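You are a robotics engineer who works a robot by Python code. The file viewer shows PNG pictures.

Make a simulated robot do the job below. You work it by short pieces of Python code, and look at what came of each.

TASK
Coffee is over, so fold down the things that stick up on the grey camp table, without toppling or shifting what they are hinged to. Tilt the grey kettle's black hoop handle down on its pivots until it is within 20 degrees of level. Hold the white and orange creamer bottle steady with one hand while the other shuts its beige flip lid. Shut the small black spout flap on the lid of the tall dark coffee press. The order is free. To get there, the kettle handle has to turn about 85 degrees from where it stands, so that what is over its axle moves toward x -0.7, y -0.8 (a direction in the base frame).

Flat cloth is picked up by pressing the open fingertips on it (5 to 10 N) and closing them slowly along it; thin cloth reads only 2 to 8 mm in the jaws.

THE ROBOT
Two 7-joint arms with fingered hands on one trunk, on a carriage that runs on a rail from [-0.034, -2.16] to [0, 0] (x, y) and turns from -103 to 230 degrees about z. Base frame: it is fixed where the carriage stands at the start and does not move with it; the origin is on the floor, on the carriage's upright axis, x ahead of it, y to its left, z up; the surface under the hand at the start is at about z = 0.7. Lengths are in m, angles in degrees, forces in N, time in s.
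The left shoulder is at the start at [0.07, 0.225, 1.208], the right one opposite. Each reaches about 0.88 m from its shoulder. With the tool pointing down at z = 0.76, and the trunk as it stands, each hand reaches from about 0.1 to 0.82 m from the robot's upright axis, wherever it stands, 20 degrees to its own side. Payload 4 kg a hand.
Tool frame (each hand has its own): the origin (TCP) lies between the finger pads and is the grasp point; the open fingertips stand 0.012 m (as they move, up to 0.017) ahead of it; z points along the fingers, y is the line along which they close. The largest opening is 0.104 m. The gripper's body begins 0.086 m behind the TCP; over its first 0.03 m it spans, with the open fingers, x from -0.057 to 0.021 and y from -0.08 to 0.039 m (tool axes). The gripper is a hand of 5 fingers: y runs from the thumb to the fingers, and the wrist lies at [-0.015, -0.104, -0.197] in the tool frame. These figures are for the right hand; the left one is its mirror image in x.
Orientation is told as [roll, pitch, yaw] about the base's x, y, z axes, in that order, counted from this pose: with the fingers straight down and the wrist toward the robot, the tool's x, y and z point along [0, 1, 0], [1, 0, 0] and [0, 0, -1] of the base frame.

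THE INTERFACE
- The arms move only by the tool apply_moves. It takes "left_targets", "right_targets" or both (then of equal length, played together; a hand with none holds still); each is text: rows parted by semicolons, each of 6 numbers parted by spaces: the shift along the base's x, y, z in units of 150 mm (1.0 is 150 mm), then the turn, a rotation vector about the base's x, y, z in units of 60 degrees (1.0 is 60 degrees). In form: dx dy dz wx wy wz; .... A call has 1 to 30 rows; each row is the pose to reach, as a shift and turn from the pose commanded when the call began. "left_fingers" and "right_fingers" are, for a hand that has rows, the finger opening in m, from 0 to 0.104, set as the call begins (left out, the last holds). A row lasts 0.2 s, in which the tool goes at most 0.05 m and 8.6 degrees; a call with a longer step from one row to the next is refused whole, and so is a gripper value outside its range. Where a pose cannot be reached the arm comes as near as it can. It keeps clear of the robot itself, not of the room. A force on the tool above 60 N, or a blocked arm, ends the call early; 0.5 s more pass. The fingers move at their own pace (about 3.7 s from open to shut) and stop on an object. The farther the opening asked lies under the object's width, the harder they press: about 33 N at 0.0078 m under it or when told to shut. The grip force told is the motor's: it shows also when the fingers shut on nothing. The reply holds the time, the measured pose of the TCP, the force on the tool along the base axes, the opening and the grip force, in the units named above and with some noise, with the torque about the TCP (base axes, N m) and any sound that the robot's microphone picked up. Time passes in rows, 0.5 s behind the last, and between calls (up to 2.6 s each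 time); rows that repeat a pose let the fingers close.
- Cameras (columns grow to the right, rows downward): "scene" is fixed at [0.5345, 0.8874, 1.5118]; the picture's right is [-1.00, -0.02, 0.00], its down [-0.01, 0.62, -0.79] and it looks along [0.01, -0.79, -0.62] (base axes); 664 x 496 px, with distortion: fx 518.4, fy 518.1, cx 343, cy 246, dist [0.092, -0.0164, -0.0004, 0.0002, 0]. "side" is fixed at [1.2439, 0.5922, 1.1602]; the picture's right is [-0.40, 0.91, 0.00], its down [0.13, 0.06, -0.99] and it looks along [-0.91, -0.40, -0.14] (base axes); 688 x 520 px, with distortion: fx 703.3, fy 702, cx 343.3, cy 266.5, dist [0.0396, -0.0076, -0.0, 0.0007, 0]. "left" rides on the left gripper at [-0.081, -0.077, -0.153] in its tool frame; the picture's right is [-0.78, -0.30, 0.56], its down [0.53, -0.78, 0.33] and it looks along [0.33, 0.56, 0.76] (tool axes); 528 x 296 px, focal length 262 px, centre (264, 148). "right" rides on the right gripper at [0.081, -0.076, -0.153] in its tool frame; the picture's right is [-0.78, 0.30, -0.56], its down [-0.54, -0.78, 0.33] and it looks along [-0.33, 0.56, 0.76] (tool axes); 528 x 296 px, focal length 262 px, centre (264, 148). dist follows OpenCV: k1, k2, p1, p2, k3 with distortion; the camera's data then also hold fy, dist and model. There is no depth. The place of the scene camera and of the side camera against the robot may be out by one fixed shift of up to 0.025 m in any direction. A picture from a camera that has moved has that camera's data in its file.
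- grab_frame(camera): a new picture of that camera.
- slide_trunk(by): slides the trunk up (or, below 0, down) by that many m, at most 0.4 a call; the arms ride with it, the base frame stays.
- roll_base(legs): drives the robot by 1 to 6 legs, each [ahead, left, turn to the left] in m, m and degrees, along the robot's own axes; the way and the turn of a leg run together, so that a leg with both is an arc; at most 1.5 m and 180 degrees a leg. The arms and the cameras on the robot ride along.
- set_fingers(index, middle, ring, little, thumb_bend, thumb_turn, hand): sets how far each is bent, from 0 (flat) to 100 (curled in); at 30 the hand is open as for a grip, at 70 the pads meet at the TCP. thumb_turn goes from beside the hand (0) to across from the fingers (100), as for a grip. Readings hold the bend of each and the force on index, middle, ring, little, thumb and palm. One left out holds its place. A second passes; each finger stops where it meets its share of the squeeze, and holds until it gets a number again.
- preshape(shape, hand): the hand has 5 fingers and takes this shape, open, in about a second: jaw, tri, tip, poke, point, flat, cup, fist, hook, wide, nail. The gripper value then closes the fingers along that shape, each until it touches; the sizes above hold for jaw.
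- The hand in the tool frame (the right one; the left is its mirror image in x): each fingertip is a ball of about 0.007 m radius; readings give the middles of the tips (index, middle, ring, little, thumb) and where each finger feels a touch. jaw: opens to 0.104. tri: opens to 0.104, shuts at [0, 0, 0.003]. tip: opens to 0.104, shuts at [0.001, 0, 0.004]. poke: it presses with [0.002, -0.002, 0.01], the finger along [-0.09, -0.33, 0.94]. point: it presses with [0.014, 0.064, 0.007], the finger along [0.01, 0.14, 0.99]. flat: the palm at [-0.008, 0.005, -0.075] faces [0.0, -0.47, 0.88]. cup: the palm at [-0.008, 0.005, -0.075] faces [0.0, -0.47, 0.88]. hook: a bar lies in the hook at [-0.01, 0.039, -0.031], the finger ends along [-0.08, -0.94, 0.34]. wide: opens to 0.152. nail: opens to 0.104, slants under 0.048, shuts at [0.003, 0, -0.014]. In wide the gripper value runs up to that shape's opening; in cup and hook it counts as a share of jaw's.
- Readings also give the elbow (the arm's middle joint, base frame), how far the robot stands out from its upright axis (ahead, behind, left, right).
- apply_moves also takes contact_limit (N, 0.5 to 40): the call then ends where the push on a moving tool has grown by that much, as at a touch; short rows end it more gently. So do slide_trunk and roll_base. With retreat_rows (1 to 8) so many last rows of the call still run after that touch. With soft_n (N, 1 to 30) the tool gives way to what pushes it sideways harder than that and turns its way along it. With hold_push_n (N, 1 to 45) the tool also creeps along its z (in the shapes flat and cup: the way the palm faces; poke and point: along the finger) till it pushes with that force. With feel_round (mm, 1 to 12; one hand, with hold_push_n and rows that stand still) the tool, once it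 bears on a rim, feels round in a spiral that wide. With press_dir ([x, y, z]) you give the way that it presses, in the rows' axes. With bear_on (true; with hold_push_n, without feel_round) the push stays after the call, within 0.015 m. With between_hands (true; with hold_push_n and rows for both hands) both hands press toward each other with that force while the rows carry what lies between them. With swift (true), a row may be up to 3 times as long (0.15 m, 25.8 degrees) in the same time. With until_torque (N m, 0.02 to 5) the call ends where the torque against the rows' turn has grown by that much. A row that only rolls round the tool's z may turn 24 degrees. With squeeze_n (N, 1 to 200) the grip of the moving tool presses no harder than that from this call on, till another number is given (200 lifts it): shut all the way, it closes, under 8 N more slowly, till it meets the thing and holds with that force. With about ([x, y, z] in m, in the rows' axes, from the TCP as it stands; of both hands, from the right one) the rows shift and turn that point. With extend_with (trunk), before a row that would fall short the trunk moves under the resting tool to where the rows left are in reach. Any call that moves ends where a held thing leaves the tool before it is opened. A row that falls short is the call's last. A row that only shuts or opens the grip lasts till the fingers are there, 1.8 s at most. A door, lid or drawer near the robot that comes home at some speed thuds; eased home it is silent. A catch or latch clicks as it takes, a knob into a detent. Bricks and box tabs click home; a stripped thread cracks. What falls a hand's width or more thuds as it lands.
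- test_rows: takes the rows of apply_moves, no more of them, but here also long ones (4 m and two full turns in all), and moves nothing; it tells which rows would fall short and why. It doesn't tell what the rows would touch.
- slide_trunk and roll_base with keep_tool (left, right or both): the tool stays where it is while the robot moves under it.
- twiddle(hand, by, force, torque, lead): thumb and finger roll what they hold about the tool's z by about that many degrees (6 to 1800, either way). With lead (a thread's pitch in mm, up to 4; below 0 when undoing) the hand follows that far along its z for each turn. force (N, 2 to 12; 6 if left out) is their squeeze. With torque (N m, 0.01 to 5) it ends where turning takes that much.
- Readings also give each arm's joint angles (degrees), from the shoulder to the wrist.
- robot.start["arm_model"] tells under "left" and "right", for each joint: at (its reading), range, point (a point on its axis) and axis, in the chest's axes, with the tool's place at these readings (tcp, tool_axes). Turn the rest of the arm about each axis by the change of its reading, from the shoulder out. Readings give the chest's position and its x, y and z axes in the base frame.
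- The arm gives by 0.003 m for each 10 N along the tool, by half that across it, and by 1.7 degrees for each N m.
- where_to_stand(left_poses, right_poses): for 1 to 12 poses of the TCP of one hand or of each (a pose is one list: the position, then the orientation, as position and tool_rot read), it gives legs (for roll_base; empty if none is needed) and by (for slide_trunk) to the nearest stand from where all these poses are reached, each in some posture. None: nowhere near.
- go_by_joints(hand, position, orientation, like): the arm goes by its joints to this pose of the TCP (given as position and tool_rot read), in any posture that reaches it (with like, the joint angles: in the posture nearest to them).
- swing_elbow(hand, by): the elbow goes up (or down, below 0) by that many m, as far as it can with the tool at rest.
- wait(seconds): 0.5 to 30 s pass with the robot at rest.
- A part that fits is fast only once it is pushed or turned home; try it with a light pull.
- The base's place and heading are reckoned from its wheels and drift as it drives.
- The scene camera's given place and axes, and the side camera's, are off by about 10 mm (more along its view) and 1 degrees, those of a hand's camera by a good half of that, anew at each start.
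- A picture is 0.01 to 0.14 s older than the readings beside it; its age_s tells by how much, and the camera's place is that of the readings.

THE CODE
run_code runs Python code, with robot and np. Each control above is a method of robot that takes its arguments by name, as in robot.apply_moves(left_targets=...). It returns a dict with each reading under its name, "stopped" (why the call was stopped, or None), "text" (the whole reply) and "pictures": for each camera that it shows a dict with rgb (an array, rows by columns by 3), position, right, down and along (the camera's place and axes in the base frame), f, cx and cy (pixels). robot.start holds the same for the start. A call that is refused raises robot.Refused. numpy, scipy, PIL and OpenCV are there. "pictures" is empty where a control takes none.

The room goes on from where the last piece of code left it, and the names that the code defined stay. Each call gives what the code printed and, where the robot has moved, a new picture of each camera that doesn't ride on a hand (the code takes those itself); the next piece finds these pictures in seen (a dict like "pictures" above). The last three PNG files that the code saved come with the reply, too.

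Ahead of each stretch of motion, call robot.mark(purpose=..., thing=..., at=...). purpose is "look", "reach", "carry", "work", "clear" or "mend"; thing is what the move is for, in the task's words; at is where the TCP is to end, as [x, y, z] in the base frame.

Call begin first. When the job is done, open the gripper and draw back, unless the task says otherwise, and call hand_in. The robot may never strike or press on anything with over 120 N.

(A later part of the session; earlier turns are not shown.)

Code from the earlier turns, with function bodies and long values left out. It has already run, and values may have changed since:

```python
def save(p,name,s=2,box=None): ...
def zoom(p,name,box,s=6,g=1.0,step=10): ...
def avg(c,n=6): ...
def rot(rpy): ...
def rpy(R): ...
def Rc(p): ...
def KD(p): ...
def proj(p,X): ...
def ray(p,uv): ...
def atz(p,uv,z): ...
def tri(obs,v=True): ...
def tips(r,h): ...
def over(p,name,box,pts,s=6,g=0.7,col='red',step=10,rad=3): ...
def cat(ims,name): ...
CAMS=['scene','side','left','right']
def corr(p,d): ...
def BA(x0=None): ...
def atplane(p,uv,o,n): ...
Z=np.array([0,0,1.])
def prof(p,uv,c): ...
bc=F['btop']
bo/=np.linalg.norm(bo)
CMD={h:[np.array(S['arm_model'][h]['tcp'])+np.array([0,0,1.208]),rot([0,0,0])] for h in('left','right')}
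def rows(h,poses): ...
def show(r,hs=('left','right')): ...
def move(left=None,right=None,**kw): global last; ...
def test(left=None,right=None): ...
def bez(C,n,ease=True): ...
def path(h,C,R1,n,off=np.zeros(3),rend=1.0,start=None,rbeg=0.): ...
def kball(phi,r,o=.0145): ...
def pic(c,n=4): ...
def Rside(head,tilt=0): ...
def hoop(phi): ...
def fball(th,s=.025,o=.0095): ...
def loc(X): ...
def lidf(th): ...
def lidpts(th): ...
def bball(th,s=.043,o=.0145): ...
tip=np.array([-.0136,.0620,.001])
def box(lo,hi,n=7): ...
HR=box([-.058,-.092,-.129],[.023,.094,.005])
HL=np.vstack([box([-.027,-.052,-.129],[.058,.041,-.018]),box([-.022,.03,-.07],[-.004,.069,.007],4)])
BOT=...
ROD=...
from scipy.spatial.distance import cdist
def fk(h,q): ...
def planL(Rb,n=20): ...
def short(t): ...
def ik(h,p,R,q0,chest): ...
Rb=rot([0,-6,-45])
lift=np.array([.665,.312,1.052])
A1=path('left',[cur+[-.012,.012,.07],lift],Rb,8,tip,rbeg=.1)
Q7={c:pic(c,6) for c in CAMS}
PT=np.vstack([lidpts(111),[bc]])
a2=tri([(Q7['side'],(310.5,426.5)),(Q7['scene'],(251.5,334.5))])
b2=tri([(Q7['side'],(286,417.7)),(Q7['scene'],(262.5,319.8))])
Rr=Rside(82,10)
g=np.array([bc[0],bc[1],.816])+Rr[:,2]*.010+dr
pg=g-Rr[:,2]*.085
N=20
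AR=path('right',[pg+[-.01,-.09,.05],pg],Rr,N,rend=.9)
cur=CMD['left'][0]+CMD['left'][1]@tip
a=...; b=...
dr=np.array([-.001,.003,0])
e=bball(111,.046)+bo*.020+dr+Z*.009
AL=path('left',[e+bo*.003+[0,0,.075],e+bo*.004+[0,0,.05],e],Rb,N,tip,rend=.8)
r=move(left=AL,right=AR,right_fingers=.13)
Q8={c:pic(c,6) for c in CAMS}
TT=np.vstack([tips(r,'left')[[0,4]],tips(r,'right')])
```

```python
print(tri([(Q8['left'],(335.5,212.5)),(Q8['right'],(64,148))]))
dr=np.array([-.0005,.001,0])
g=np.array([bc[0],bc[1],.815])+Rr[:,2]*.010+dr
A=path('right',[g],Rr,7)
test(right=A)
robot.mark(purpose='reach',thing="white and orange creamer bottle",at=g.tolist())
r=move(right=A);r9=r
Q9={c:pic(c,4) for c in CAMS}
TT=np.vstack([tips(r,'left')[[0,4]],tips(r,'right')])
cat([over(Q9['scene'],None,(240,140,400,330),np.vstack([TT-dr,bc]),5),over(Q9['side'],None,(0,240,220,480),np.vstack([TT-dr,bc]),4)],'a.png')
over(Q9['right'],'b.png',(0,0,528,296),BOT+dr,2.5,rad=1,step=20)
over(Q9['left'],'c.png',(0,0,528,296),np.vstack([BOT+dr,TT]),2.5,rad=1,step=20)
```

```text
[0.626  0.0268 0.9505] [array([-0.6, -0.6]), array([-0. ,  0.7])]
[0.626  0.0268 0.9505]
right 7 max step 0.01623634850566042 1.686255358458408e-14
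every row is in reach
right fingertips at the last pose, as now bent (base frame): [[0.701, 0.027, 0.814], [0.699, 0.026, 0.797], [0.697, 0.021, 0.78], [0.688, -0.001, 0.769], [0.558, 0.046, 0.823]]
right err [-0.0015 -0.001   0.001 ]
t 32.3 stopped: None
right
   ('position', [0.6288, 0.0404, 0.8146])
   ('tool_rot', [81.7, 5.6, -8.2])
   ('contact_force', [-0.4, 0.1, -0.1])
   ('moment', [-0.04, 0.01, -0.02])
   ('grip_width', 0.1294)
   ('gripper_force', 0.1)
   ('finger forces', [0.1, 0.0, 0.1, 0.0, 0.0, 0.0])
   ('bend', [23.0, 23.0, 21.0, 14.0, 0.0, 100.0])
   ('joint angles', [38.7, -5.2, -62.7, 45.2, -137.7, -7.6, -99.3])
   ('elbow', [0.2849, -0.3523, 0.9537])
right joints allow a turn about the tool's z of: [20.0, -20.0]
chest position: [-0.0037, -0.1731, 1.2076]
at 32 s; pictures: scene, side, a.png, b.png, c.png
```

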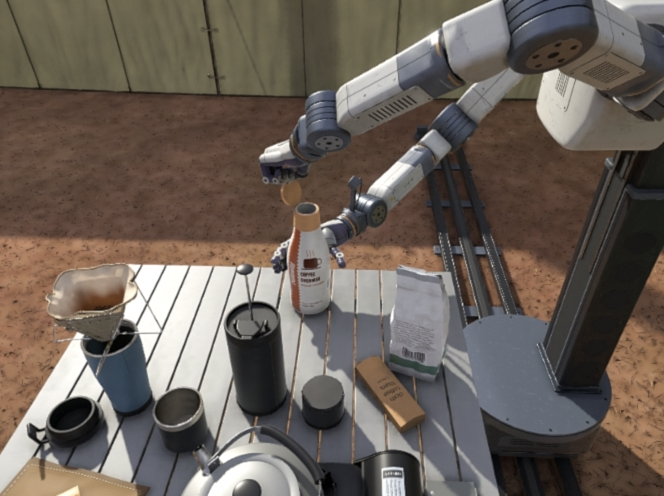

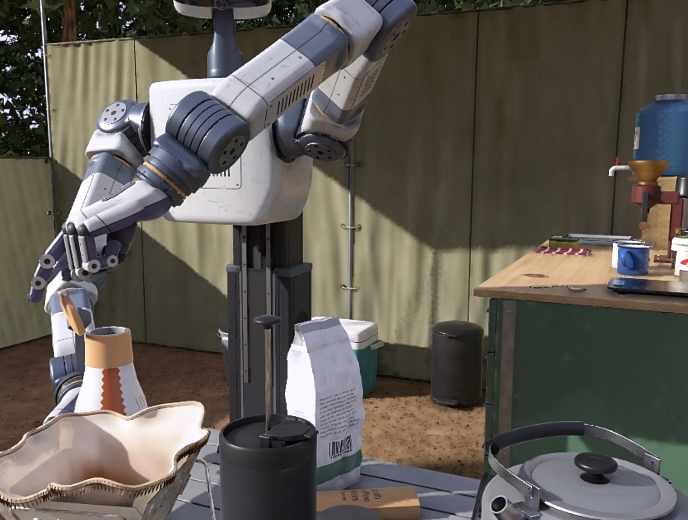

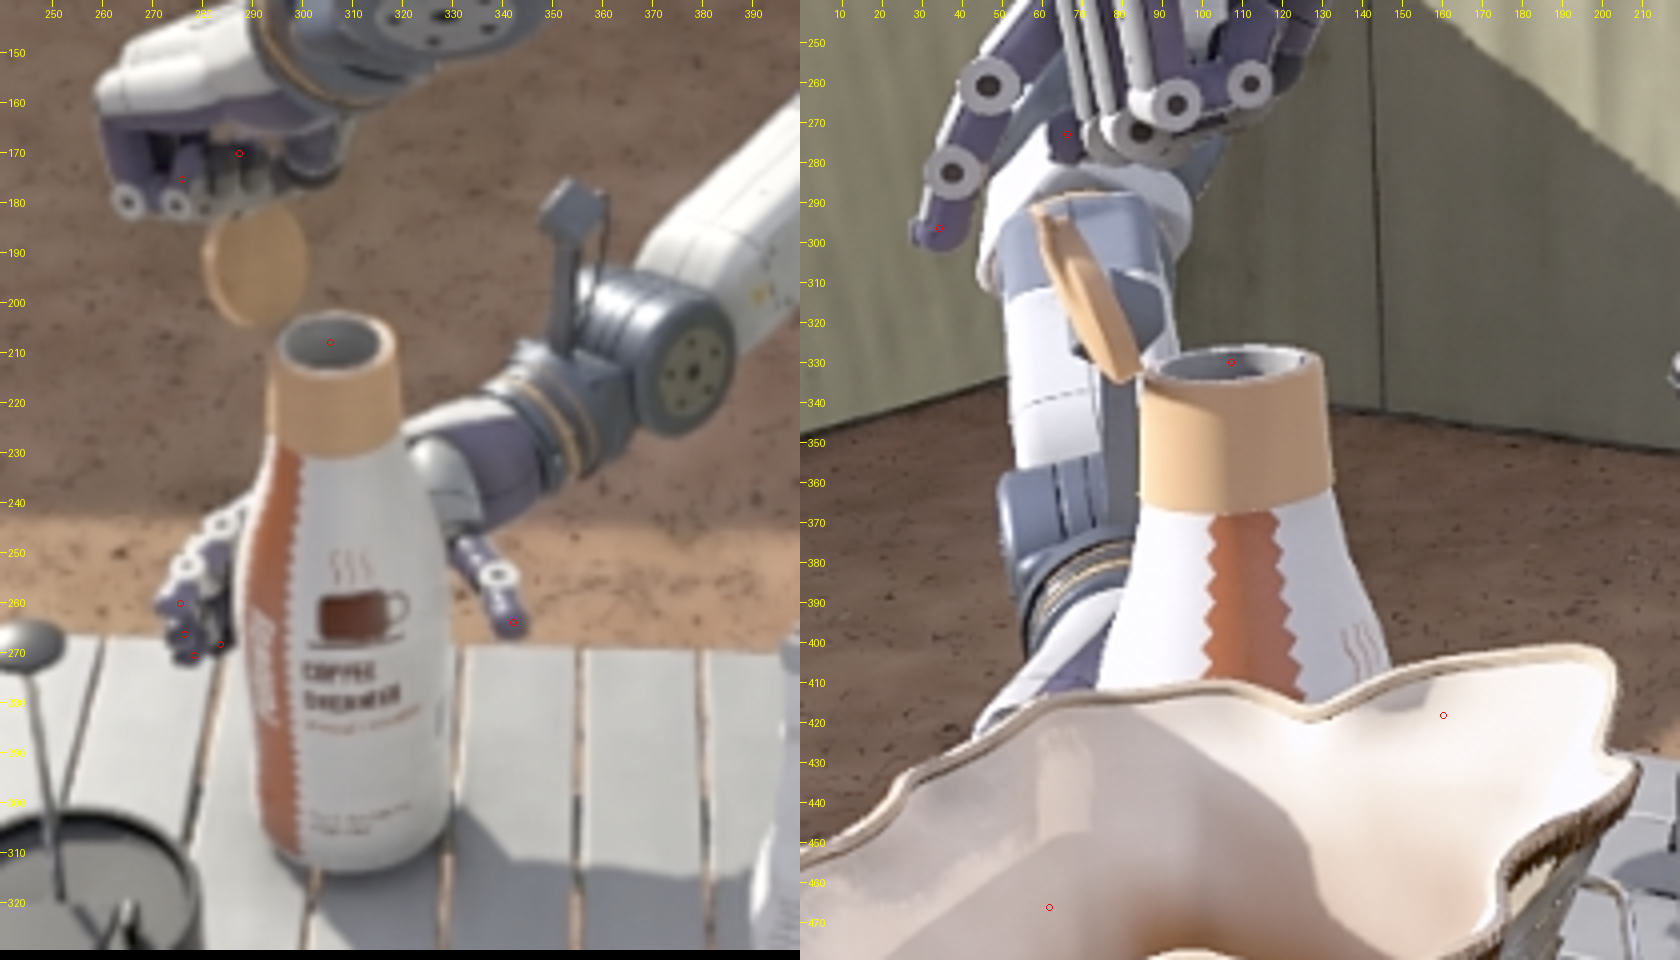

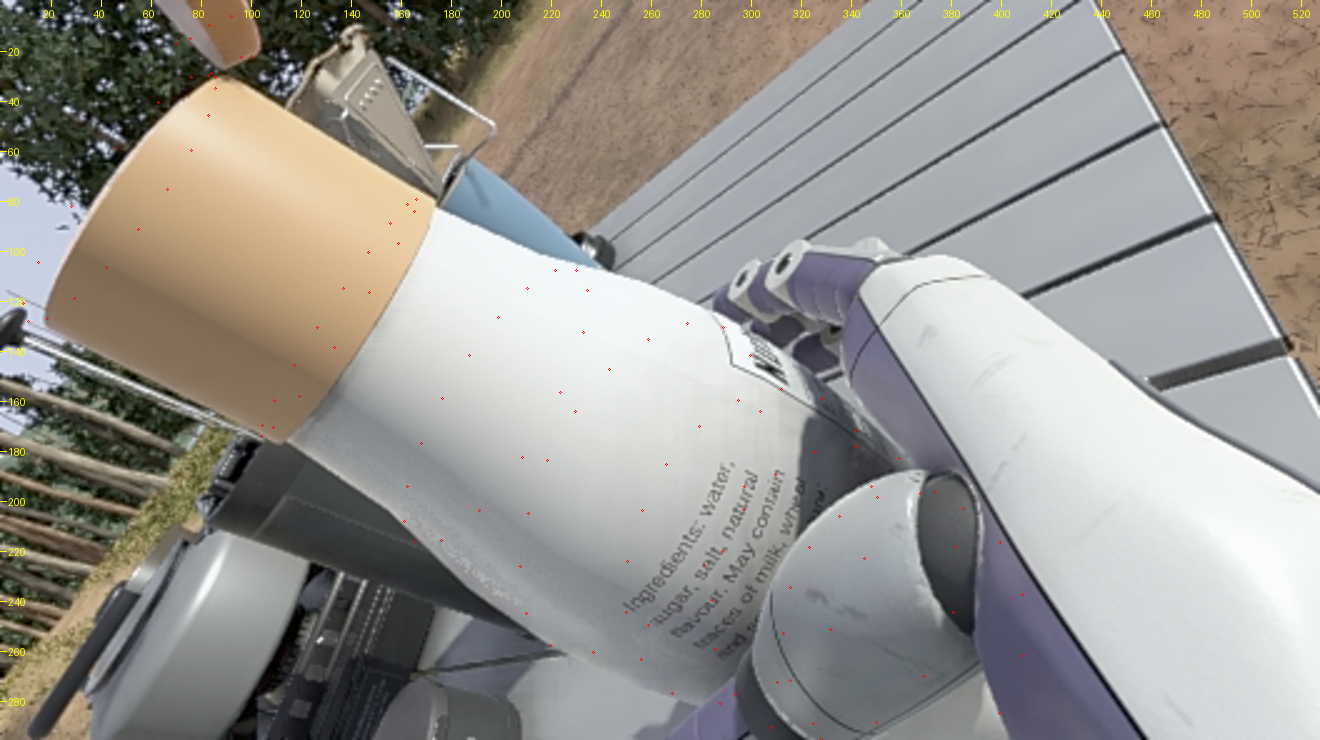

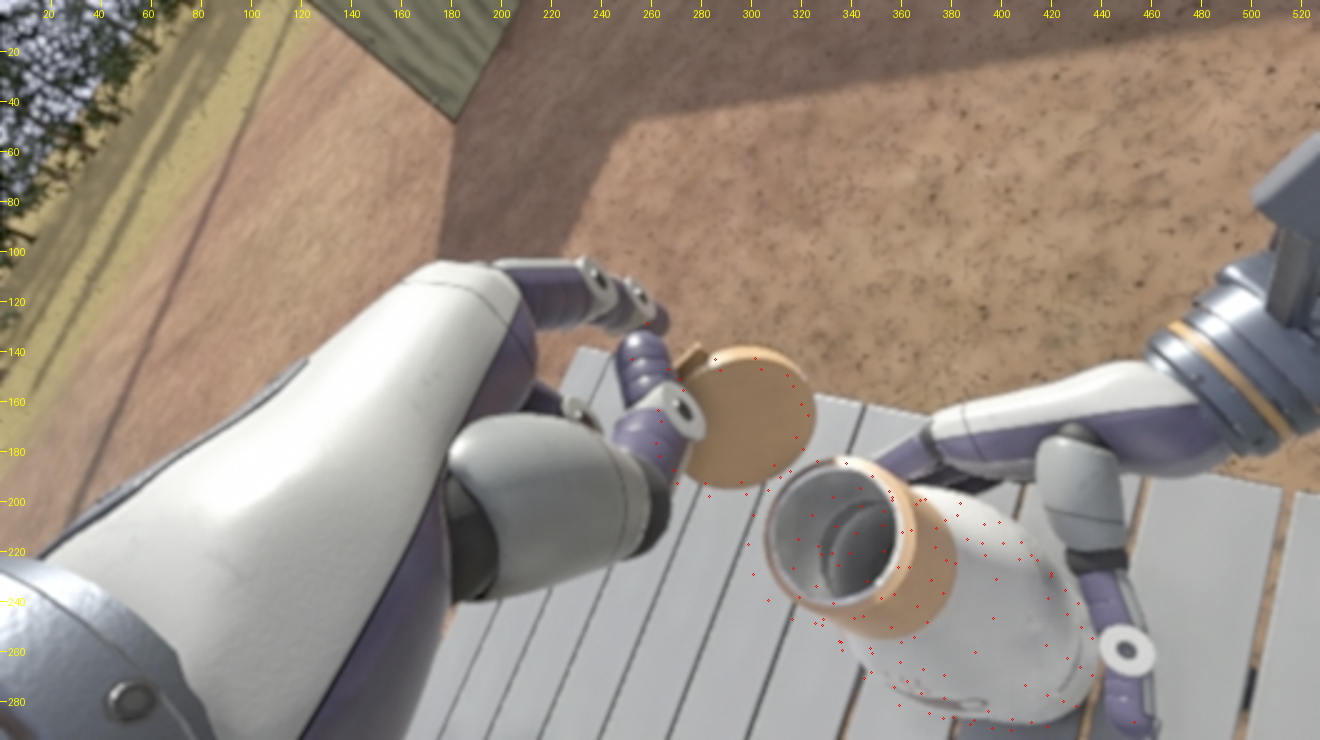

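```python
g2=g-Rr[:,2]*.002
robot.mark(purpose='work',thing="white and orange creamer bottle (hold steady)",at=g2.tolist())
r=move(right=[(g2,Rr)]*2,right_fingers=.07,squeeze_n=14);r10=r
print(r['right_fingertips'])
Q10={c:pic(c,4) for c in CAMS}
TT=np.vstack([tips(r,'left')[[0,4]],tips(r,'right')])
cat([over(Q10['scene'],None,(240,140,400,330),np.vstack([TT-dr,bc]),5),over(Q10['side'],None,(0,240,220,480),np.vstack([TT-dr,bc]),4)],'a.png')
over(Q10['left'],'c.png',(0,0,528,296),np.vstack([BOT+dr,TT]),2.5,rad=1,step=20)
```

```text
right err [-0.0004 -0.001   0.0015]
t 33.3 stopped: None
right
   ('position', [0.6297, 0.0384, 0.8154])
   ('tool_rot', [81.7, 5.5, -8.2])
   ('contact_force', [1.6, 1.0, 0.6])
   ('moment', [-0.01, -0.06, 0.0])
   ('grip_width', 0.0812)
   ('gripper_force', 4.6)
   ('finger forces', [0.7, 1.5, 1.2, 0.0, 1.8, 0.1])
   ('bend', [41.0, 40.0, 38.0, 35.0, 37.0, 98.0])
   ('joint angles', [38.7, -4.9, -62.7, 45.4, -137.7, -7.7, -99.2])
   ('elbow', [0.2851, -0.35, 0.9495])
right_touch: [[0.006, 0.0414, -0.005], [-0.0119, 0.0398, 0.0023], [-0.0282, 0.0431, 0.0002], -, [0.0021, -0.0449, -0.0206]]
right joints allow a turn about the tool's z of: [20.0, -20.0]
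chest position: [-0.0034, -0.173, 1.2076]
[[0.0058, 0.044, 0.0042], [-0.0111, 0.0457, 0.004], [-0.0277, 0.0494, -0.0006], [-0.0429, 0.0526, -0.017], [0.0002, -0.0529, 0.0017]]
at 33 s; pictures: scene, side, a.png, c.png
```

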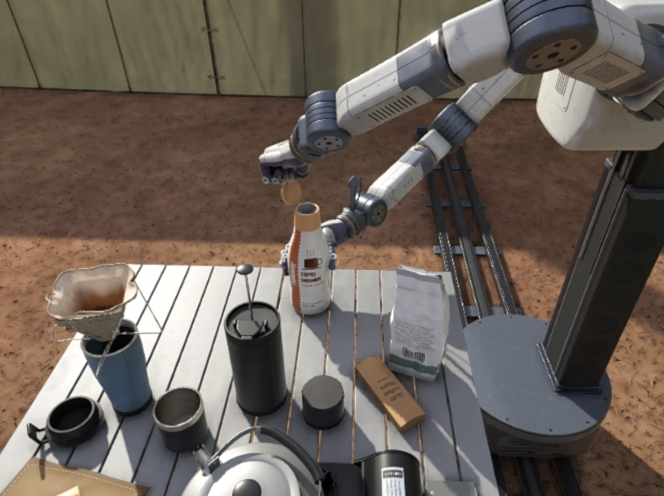

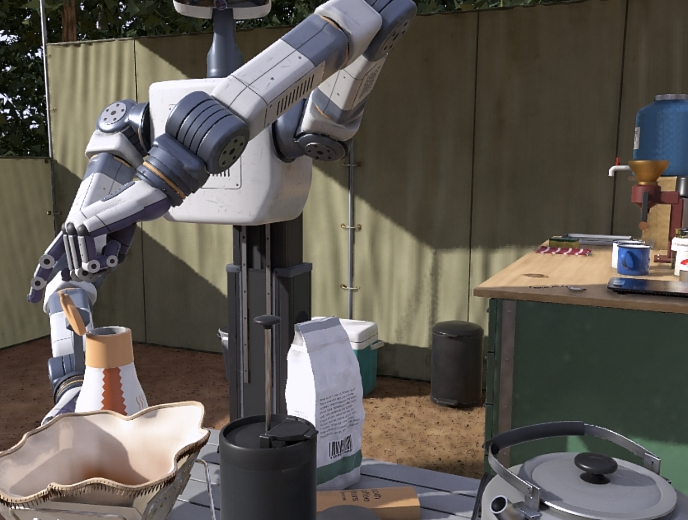

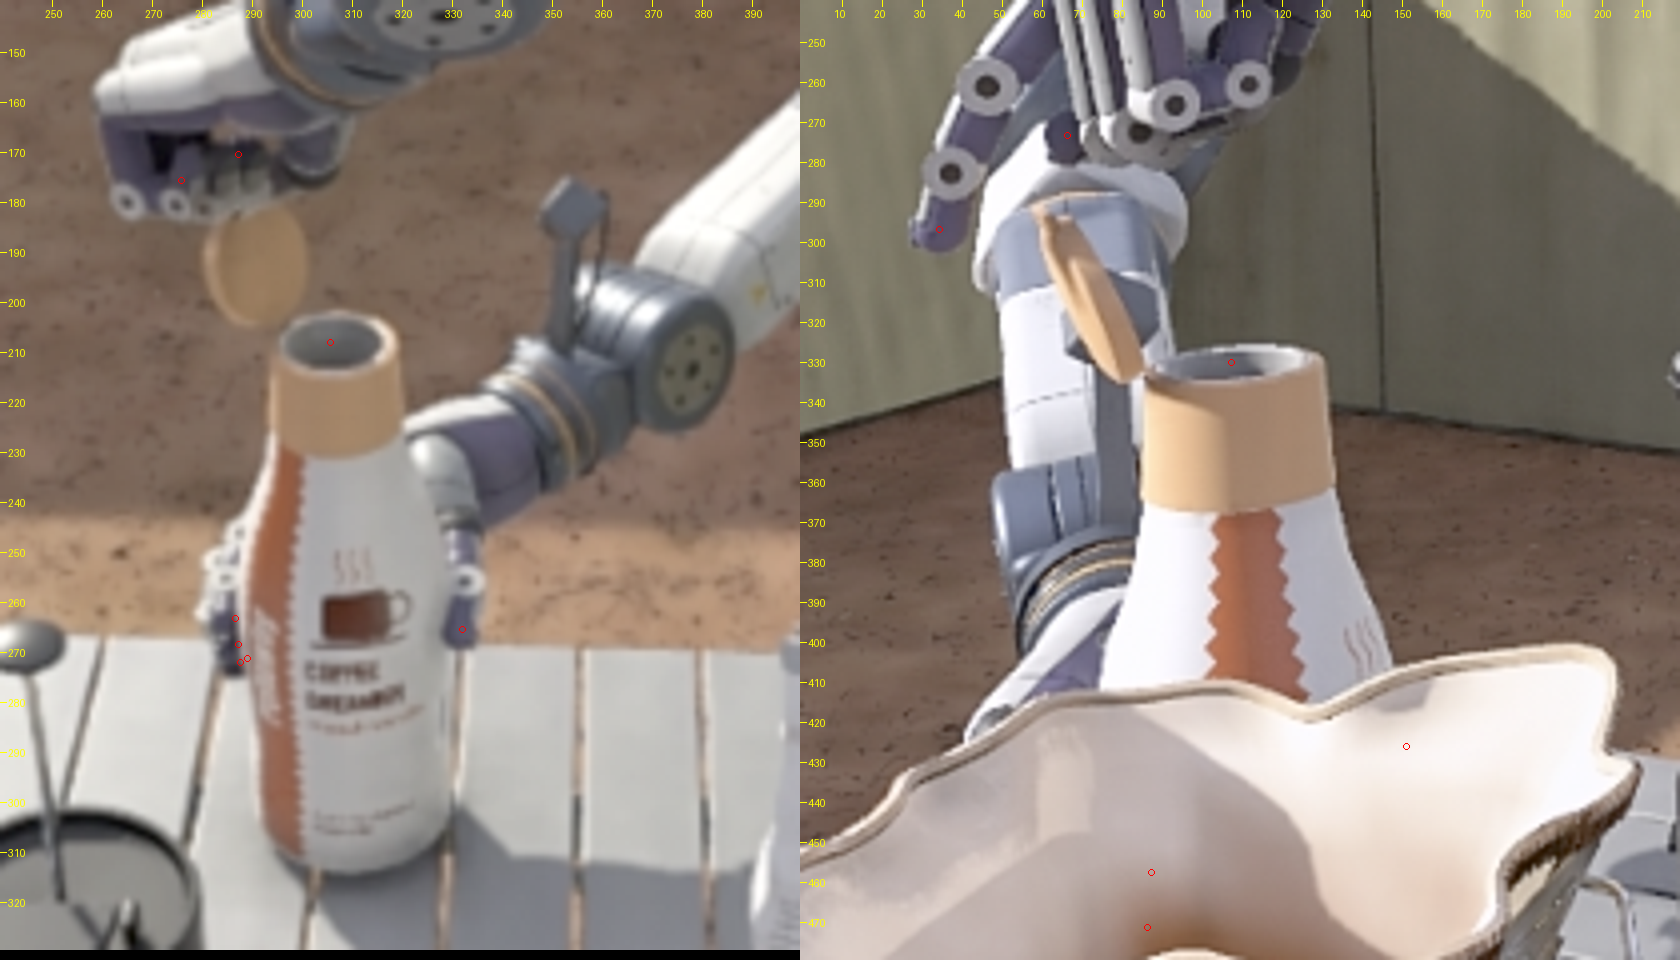

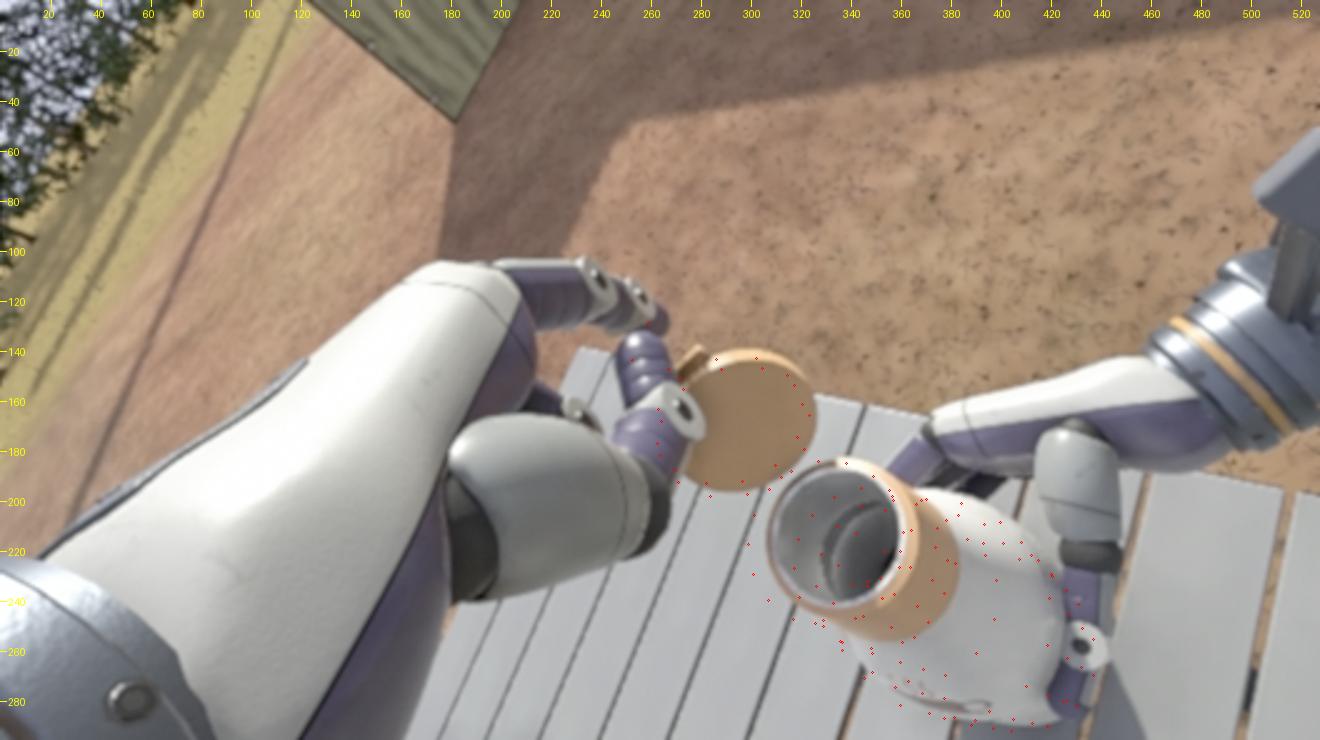

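```python
x=robot.grab_frame(camera='side');print(x['text'])
dr=np.array([-.002,.0005,0])
cur=CMD['left'][0]+CMD['left'][1]@tip
def sB(t):return np.interp(t,[0,30,80,111],[.037,.039,.044,.044])
W=list(bez([cur,bball(111,.044)+dr+bo*.012,bball(111,.044)+dr],5,False)[0])+[bball(t,sB(t))+dr for t in np.linspace(105,6,18)]
A=[(w-Rb@tip,Rb) for w in W]
for w in W:print(loc(w))
test(left=A+[(A[-1][0]-Z*.015,Rb)])
```

```text
taken
[0.0694 0.001  0.9947]
[0.0658 0.0002 0.9916]
[ 0.0617 -0.0003  0.9893]
[ 0.0571 -0.0007  0.9878]
[ 0.0524 -0.0008  0.9874]
[ 0.0485 -0.0008  0.9902]
[ 0.0444 -0.0008  0.9926]
[ 0.0401 -0.0008  0.9946]
[ 0.0357 -0.0008  0.9961]
[ 0.0311 -0.0008  0.9971]
[ 0.0265 -0.0008  0.9973]
[ 0.022  -0.0008  0.9969]
[ 0.0177 -0.0008  0.996 ]
[ 0.0135 -0.0008  0.9947]
[ 0.0095 -0.0008  0.9931]
[ 0.0058 -0.0008  0.9911]
[ 0.0023 -0.0008  0.9887]
[-0.0009 -0.0008  0.9861]
[-0.0038 -0.0008  0.9832]
[-0.0065 -0.0008  0.9802]
[-0.0089 -0.0008  0.9769]
[-0.0109 -0.0008  0.9734]
[-0.0126 -0.0008  0.9698]
left 24 max step 0.015000000000000013 8.731224411749732e-16
every row is in reach
left fingertips at the last pose, as now bent (base frame): [[0.619, 0.036, 0.955], [0.582, 0.105, 1.005], [0.591, 0.118, 1.009], [0.599, 0.128, 1.014], [0.592, 0.057, 0.978]]
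at 33 s; pictures: scene, side
```

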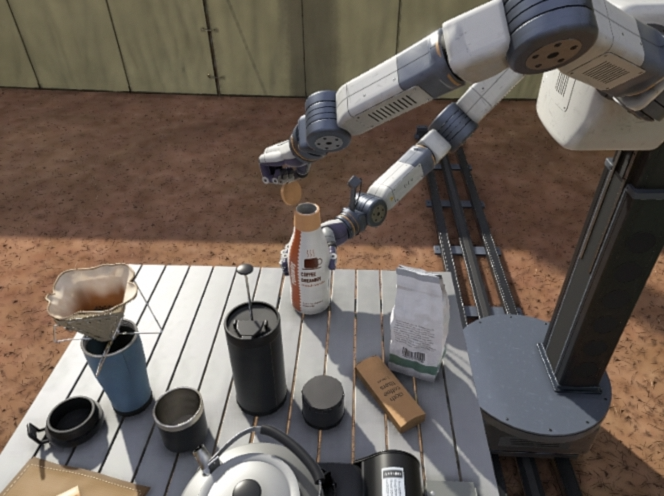

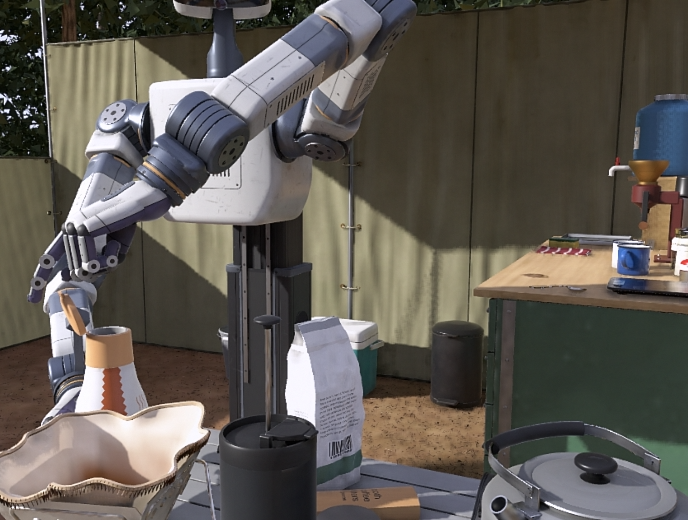

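```python
robot.mark(purpose='work',thing="beige flip lid of the creamer bottle",at=A[-1][0].tolist())
r=move(left=A,contact_limit=6);r11=r;show(r,['right'])
Q11={c:pic(c,4) for c in CAMS}
TT=tips(r,'left')[[0,4]];print(loc(TT[0]-dr))
cat([over(Q11['scene'],None,(260,160,360,330),np.vstack([TT-dr,bc]),5),over(Q11['side'],None,(60,270,180,390),np.vstack([TT-dr,bc]),7)],'a.png')
cat([zoom(Q11['right'],None,(0,0,220,200),4),zoom(Q11['left'],None,(200,60,380,220),5)],'b.png')
```

```text
left err [-0.0008 -0.001  -0.0007]
t 38.2 stopped: None
left
   ('position', [0.584, 0.0896, 0.9636])
   ('tool_rot', [-0.1, -6.1, -45.0])
   ('contact_force', [0.7, 0.3, 0.3])
   ('moment', [-0.01, -0.01, 0.03])
   ('grip_width', 0.0)
   ('gripper_force', 0.1)
   ('finger forces', [0.0, 0.1, 0.0, 0.0, 0.0, 0.0])
   ('bend', [29.0, 100.0, 100.0, 100.0, 99.0, 87.0])
   ('joint angles', [-52.5, 134.3, 22.1, 97.9, -12.3, 15.4, 116.3])
   ('elbow', [0.2745, 0.2899, 1.3396])
right_touch: [[0.006, 0.0409, -0.0055], [-0.012, 0.0406, 0.0028], [-0.0279, 0.0442, -0.0006], [-0.0422, 0.0373, -0.026], [0.0017, -0.045, -0.019]]
left joints allow a turn about the tool's z of: [60.0, -30.0]
chest position: [-0.0037, -0.1732, 1.2076]
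heard: click
t 38.2 stopped: None
right
   ('position', [0.6297, 0.0384, 0.8156])
   ('tool_rot', [82.0, 5.4, -8.3])
   ('contact_force', [-0.4, -2.6, 0.5])
   ('moment', [-0.2, -0.26, -0.07])
   ('grip_width', 0.0801)
   ('gripper_force', 14.1)
   ('finger forces', [7.3, 3.4, 2.5, 4.9, 17.1, 0.1])
   ('bend', [42.0, 40.0, 38.0, 38.0, 38.0, 98.0])
   ('joint angles', [38.6, -5.1, -62.7, 45.2, -137.7, -8.0, -99.2])
   ('elbow', [0.2851, -0.35, 0.9495])
right_touch: [[0.006, 0.0409, -0.0055], [-0.012, 0.0406, 0.0028], [-0.0279, 0.0442, -0.0006], [-0.0422, 0.0373, -0.026], [0.0017, -0.045, -0.019]]
left joints allow a turn about the tool's z of: [60.0, -30.0]
chest position: [-0.0037, -0.1732, 1.2076]
heard: click
[-0.0108 -0.0018  0.9704]
at 38 s; pictures: scene, side, a.png, b.png
```

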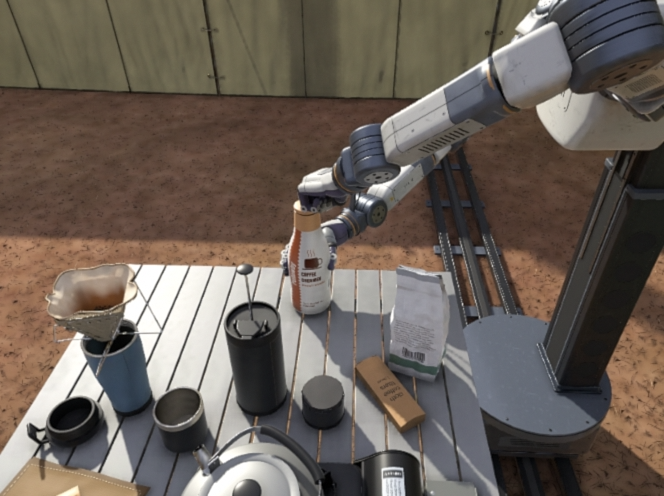

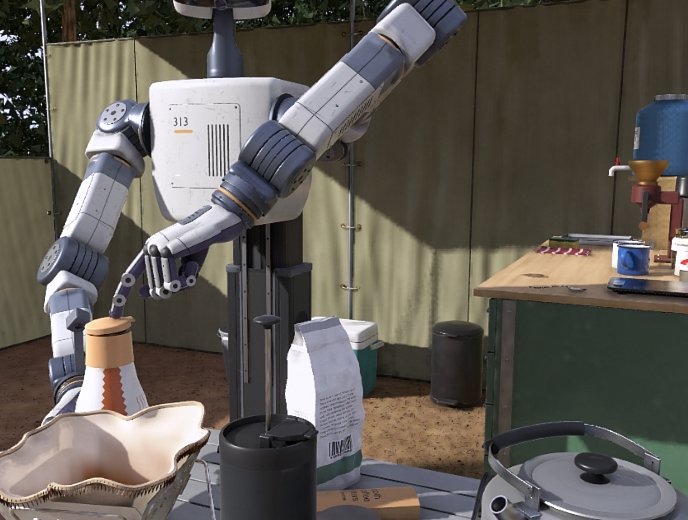

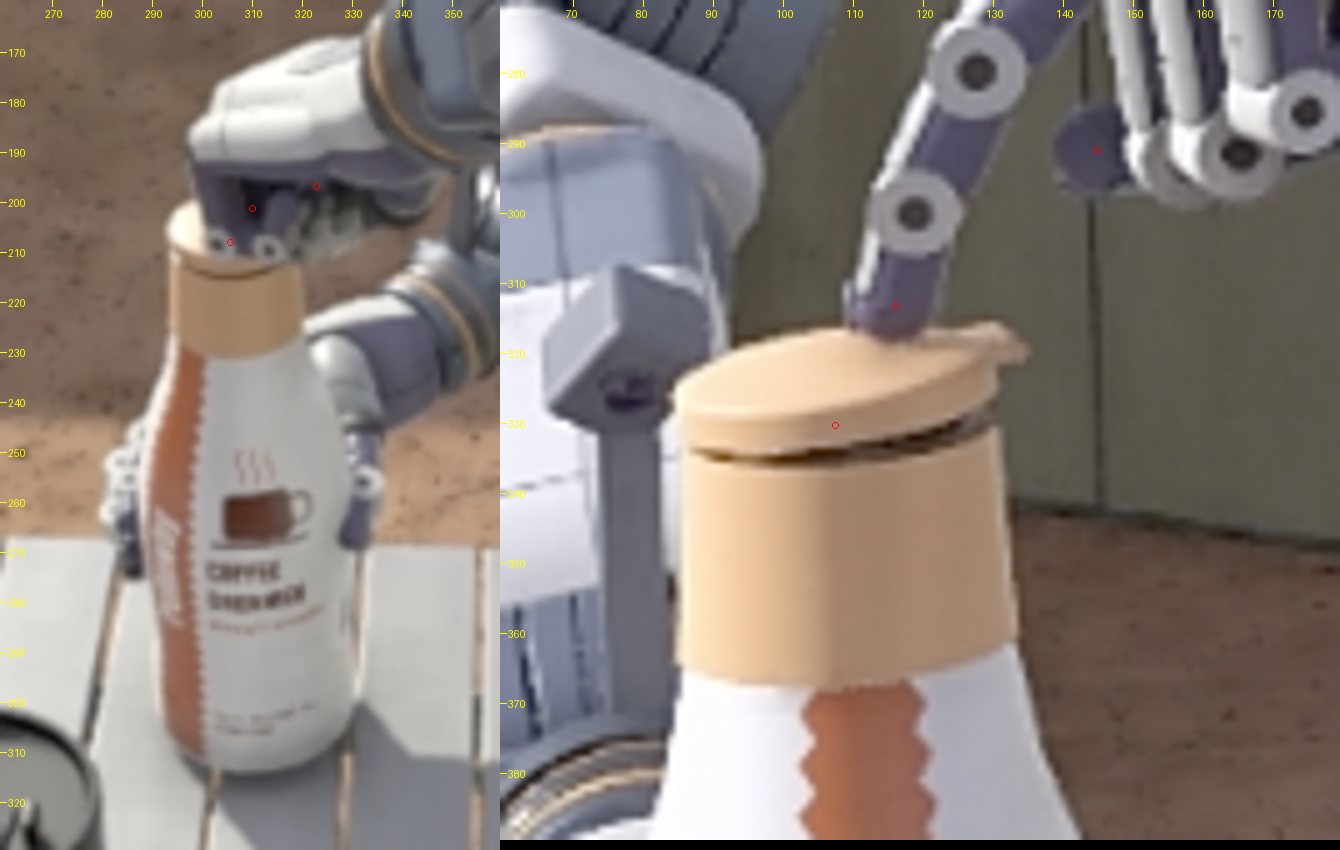

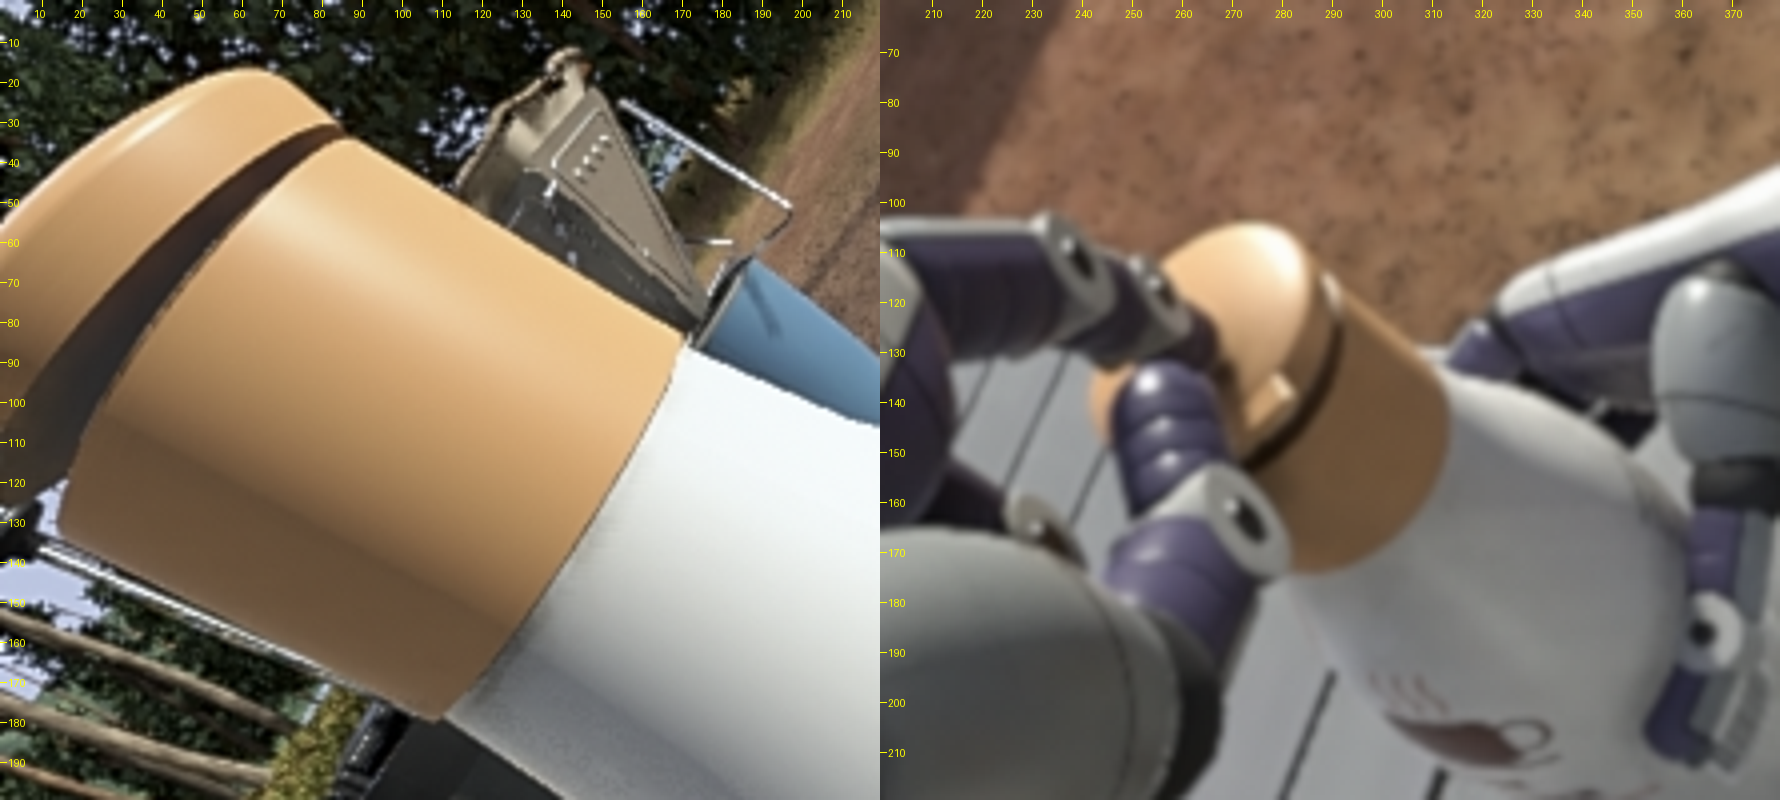

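```python
p0=CMD['left'][0].copy()
A=[(p0+(-Z*.0012-bo*.0004)*i,Rb) for i in range(1,12)]
robot.mark(purpose='work',thing="beige flip lid of the creamer bottle",at=A[5][0].tolist())
r=move(left=A,contact_limit=8);r12=r;show(r,['right'])
Q12={c:pic(c,4) for c in CAMS}
TT=tips(r,'left')[[0,4]];print(loc(TT[0]-dr))
cat([over(Q12['scene'],None,(260,160,360,330),np.vstack([TT-dr,bc]),5),over(Q12['side'],None,(60,270,180,390),np.vstack([TT-dr,bc]),7)],'a.png')
cat([zoom(Q12['right'],None,(0,0,220,200),4),zoom(Q12['left'],None,(200,60,380,220),5)],'b.png')
```

```text
left err [ 0.0022 -0.0029  0.0056]
t 41.4 stopped: stopped in row 11 (left hand): the force on the tool changed by as much as was asked; the commanded pose now lies on the row's line, as far along as the tool got
left
   ('position', [0.5834, 0.0903, 0.9567])
   ('tool_rot', [-0.1, -7.2, -44.9])
   ('contact_force', [-0.1, -0.5, 4.6])
   ('moment', [-0.25, -0.15, -0.03])
   ('grip_width', 0.0)
   ('gripper_force', 0.0)
   ('finger forces', [4.4, 0.1, 0.0, 0.0, 0.1, 0.0])
   ('bend', [29.0, 100.0, 100.0, 100.0, 99.0, 87.0])
   ('joint angles', [-54.0, 132.6, 23.4, 98.0, -12.2, 14.6, 114.7])
   ('elbow', [0.2681, 0.3006, 1.3335])
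left_touch: [[-0.0138, 0.0621, 0.0049], -, -, -, -]
right_touch: [[0.0068, 0.041, -0.0047], [-0.0108, 0.0408, 0.003], [-0.0269, 0.0439, 0.0001], [-0.043, 0.0429, -0.0166], [0.0012, -0.0453, -0.0195]]
left joints allow a turn about the tool's z of: [60.0, -30.0]
chest position: [-0.0042, -0.1733, 1.2075]
stopped in row 11 (left hand): the force on the tool changed by as much as was asked; the commanded pose now lies on the row's line, as far along as the tool got
t 41.4 stopped: stopped in row 11 (left hand): the force on the tool changed by as much as was asked; the commanded pose now lies on the row's line, as far along as the tool got
right
   ('position', [0.6292, 0.0385, 0.8157])
   ('tool_rot', [81.9, 5.3, -8.3])
   ('contact_force', [-0.4, 1.0, 0.8])
   ('moment', [-0.05, -0.11, 0.02])
   ('grip_width', 0.0802)
   ('gripper_force', 13.8)
   ('finger forces', [8.1, 3.5, 2.9, 1.7, 16.9, 0.0])
   ('bend', [42.0, 40.0, 38.0, 38.0, 38.0, 99.0])
   ('joint angles', [38.8, -5.0, -63.1, 45.1, -137.7, -8.1, -99.0])
   ('elbow', [0.2839, -0.3508, 0.9488])
left_touch: [[-0.0138, 0.0621, 0.0049], -, -, -, -]
right_touch: [[0.0068, 0.041, -0.0047], [-0.0108, 0.0408, 0.003], [-0.0269, 0.0439, 0.0001], [-0.043, 0.0429, -0.0166], [0.0012, -0.0453, -0.0195]]
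left joints allow a turn about the tool's z of: [60.0, -30.0]
chest position: [-0.0042, -0.1733, 1.2075]
stopped in row 11 (left hand): the force on the tool changed by as much as was asked; the commanded pose now lies on the row's line, as far along as the tool got
[-0.0121 -0.0016  0.9638]
at 41 s; pictures: scene, side, a.png, b.png
```

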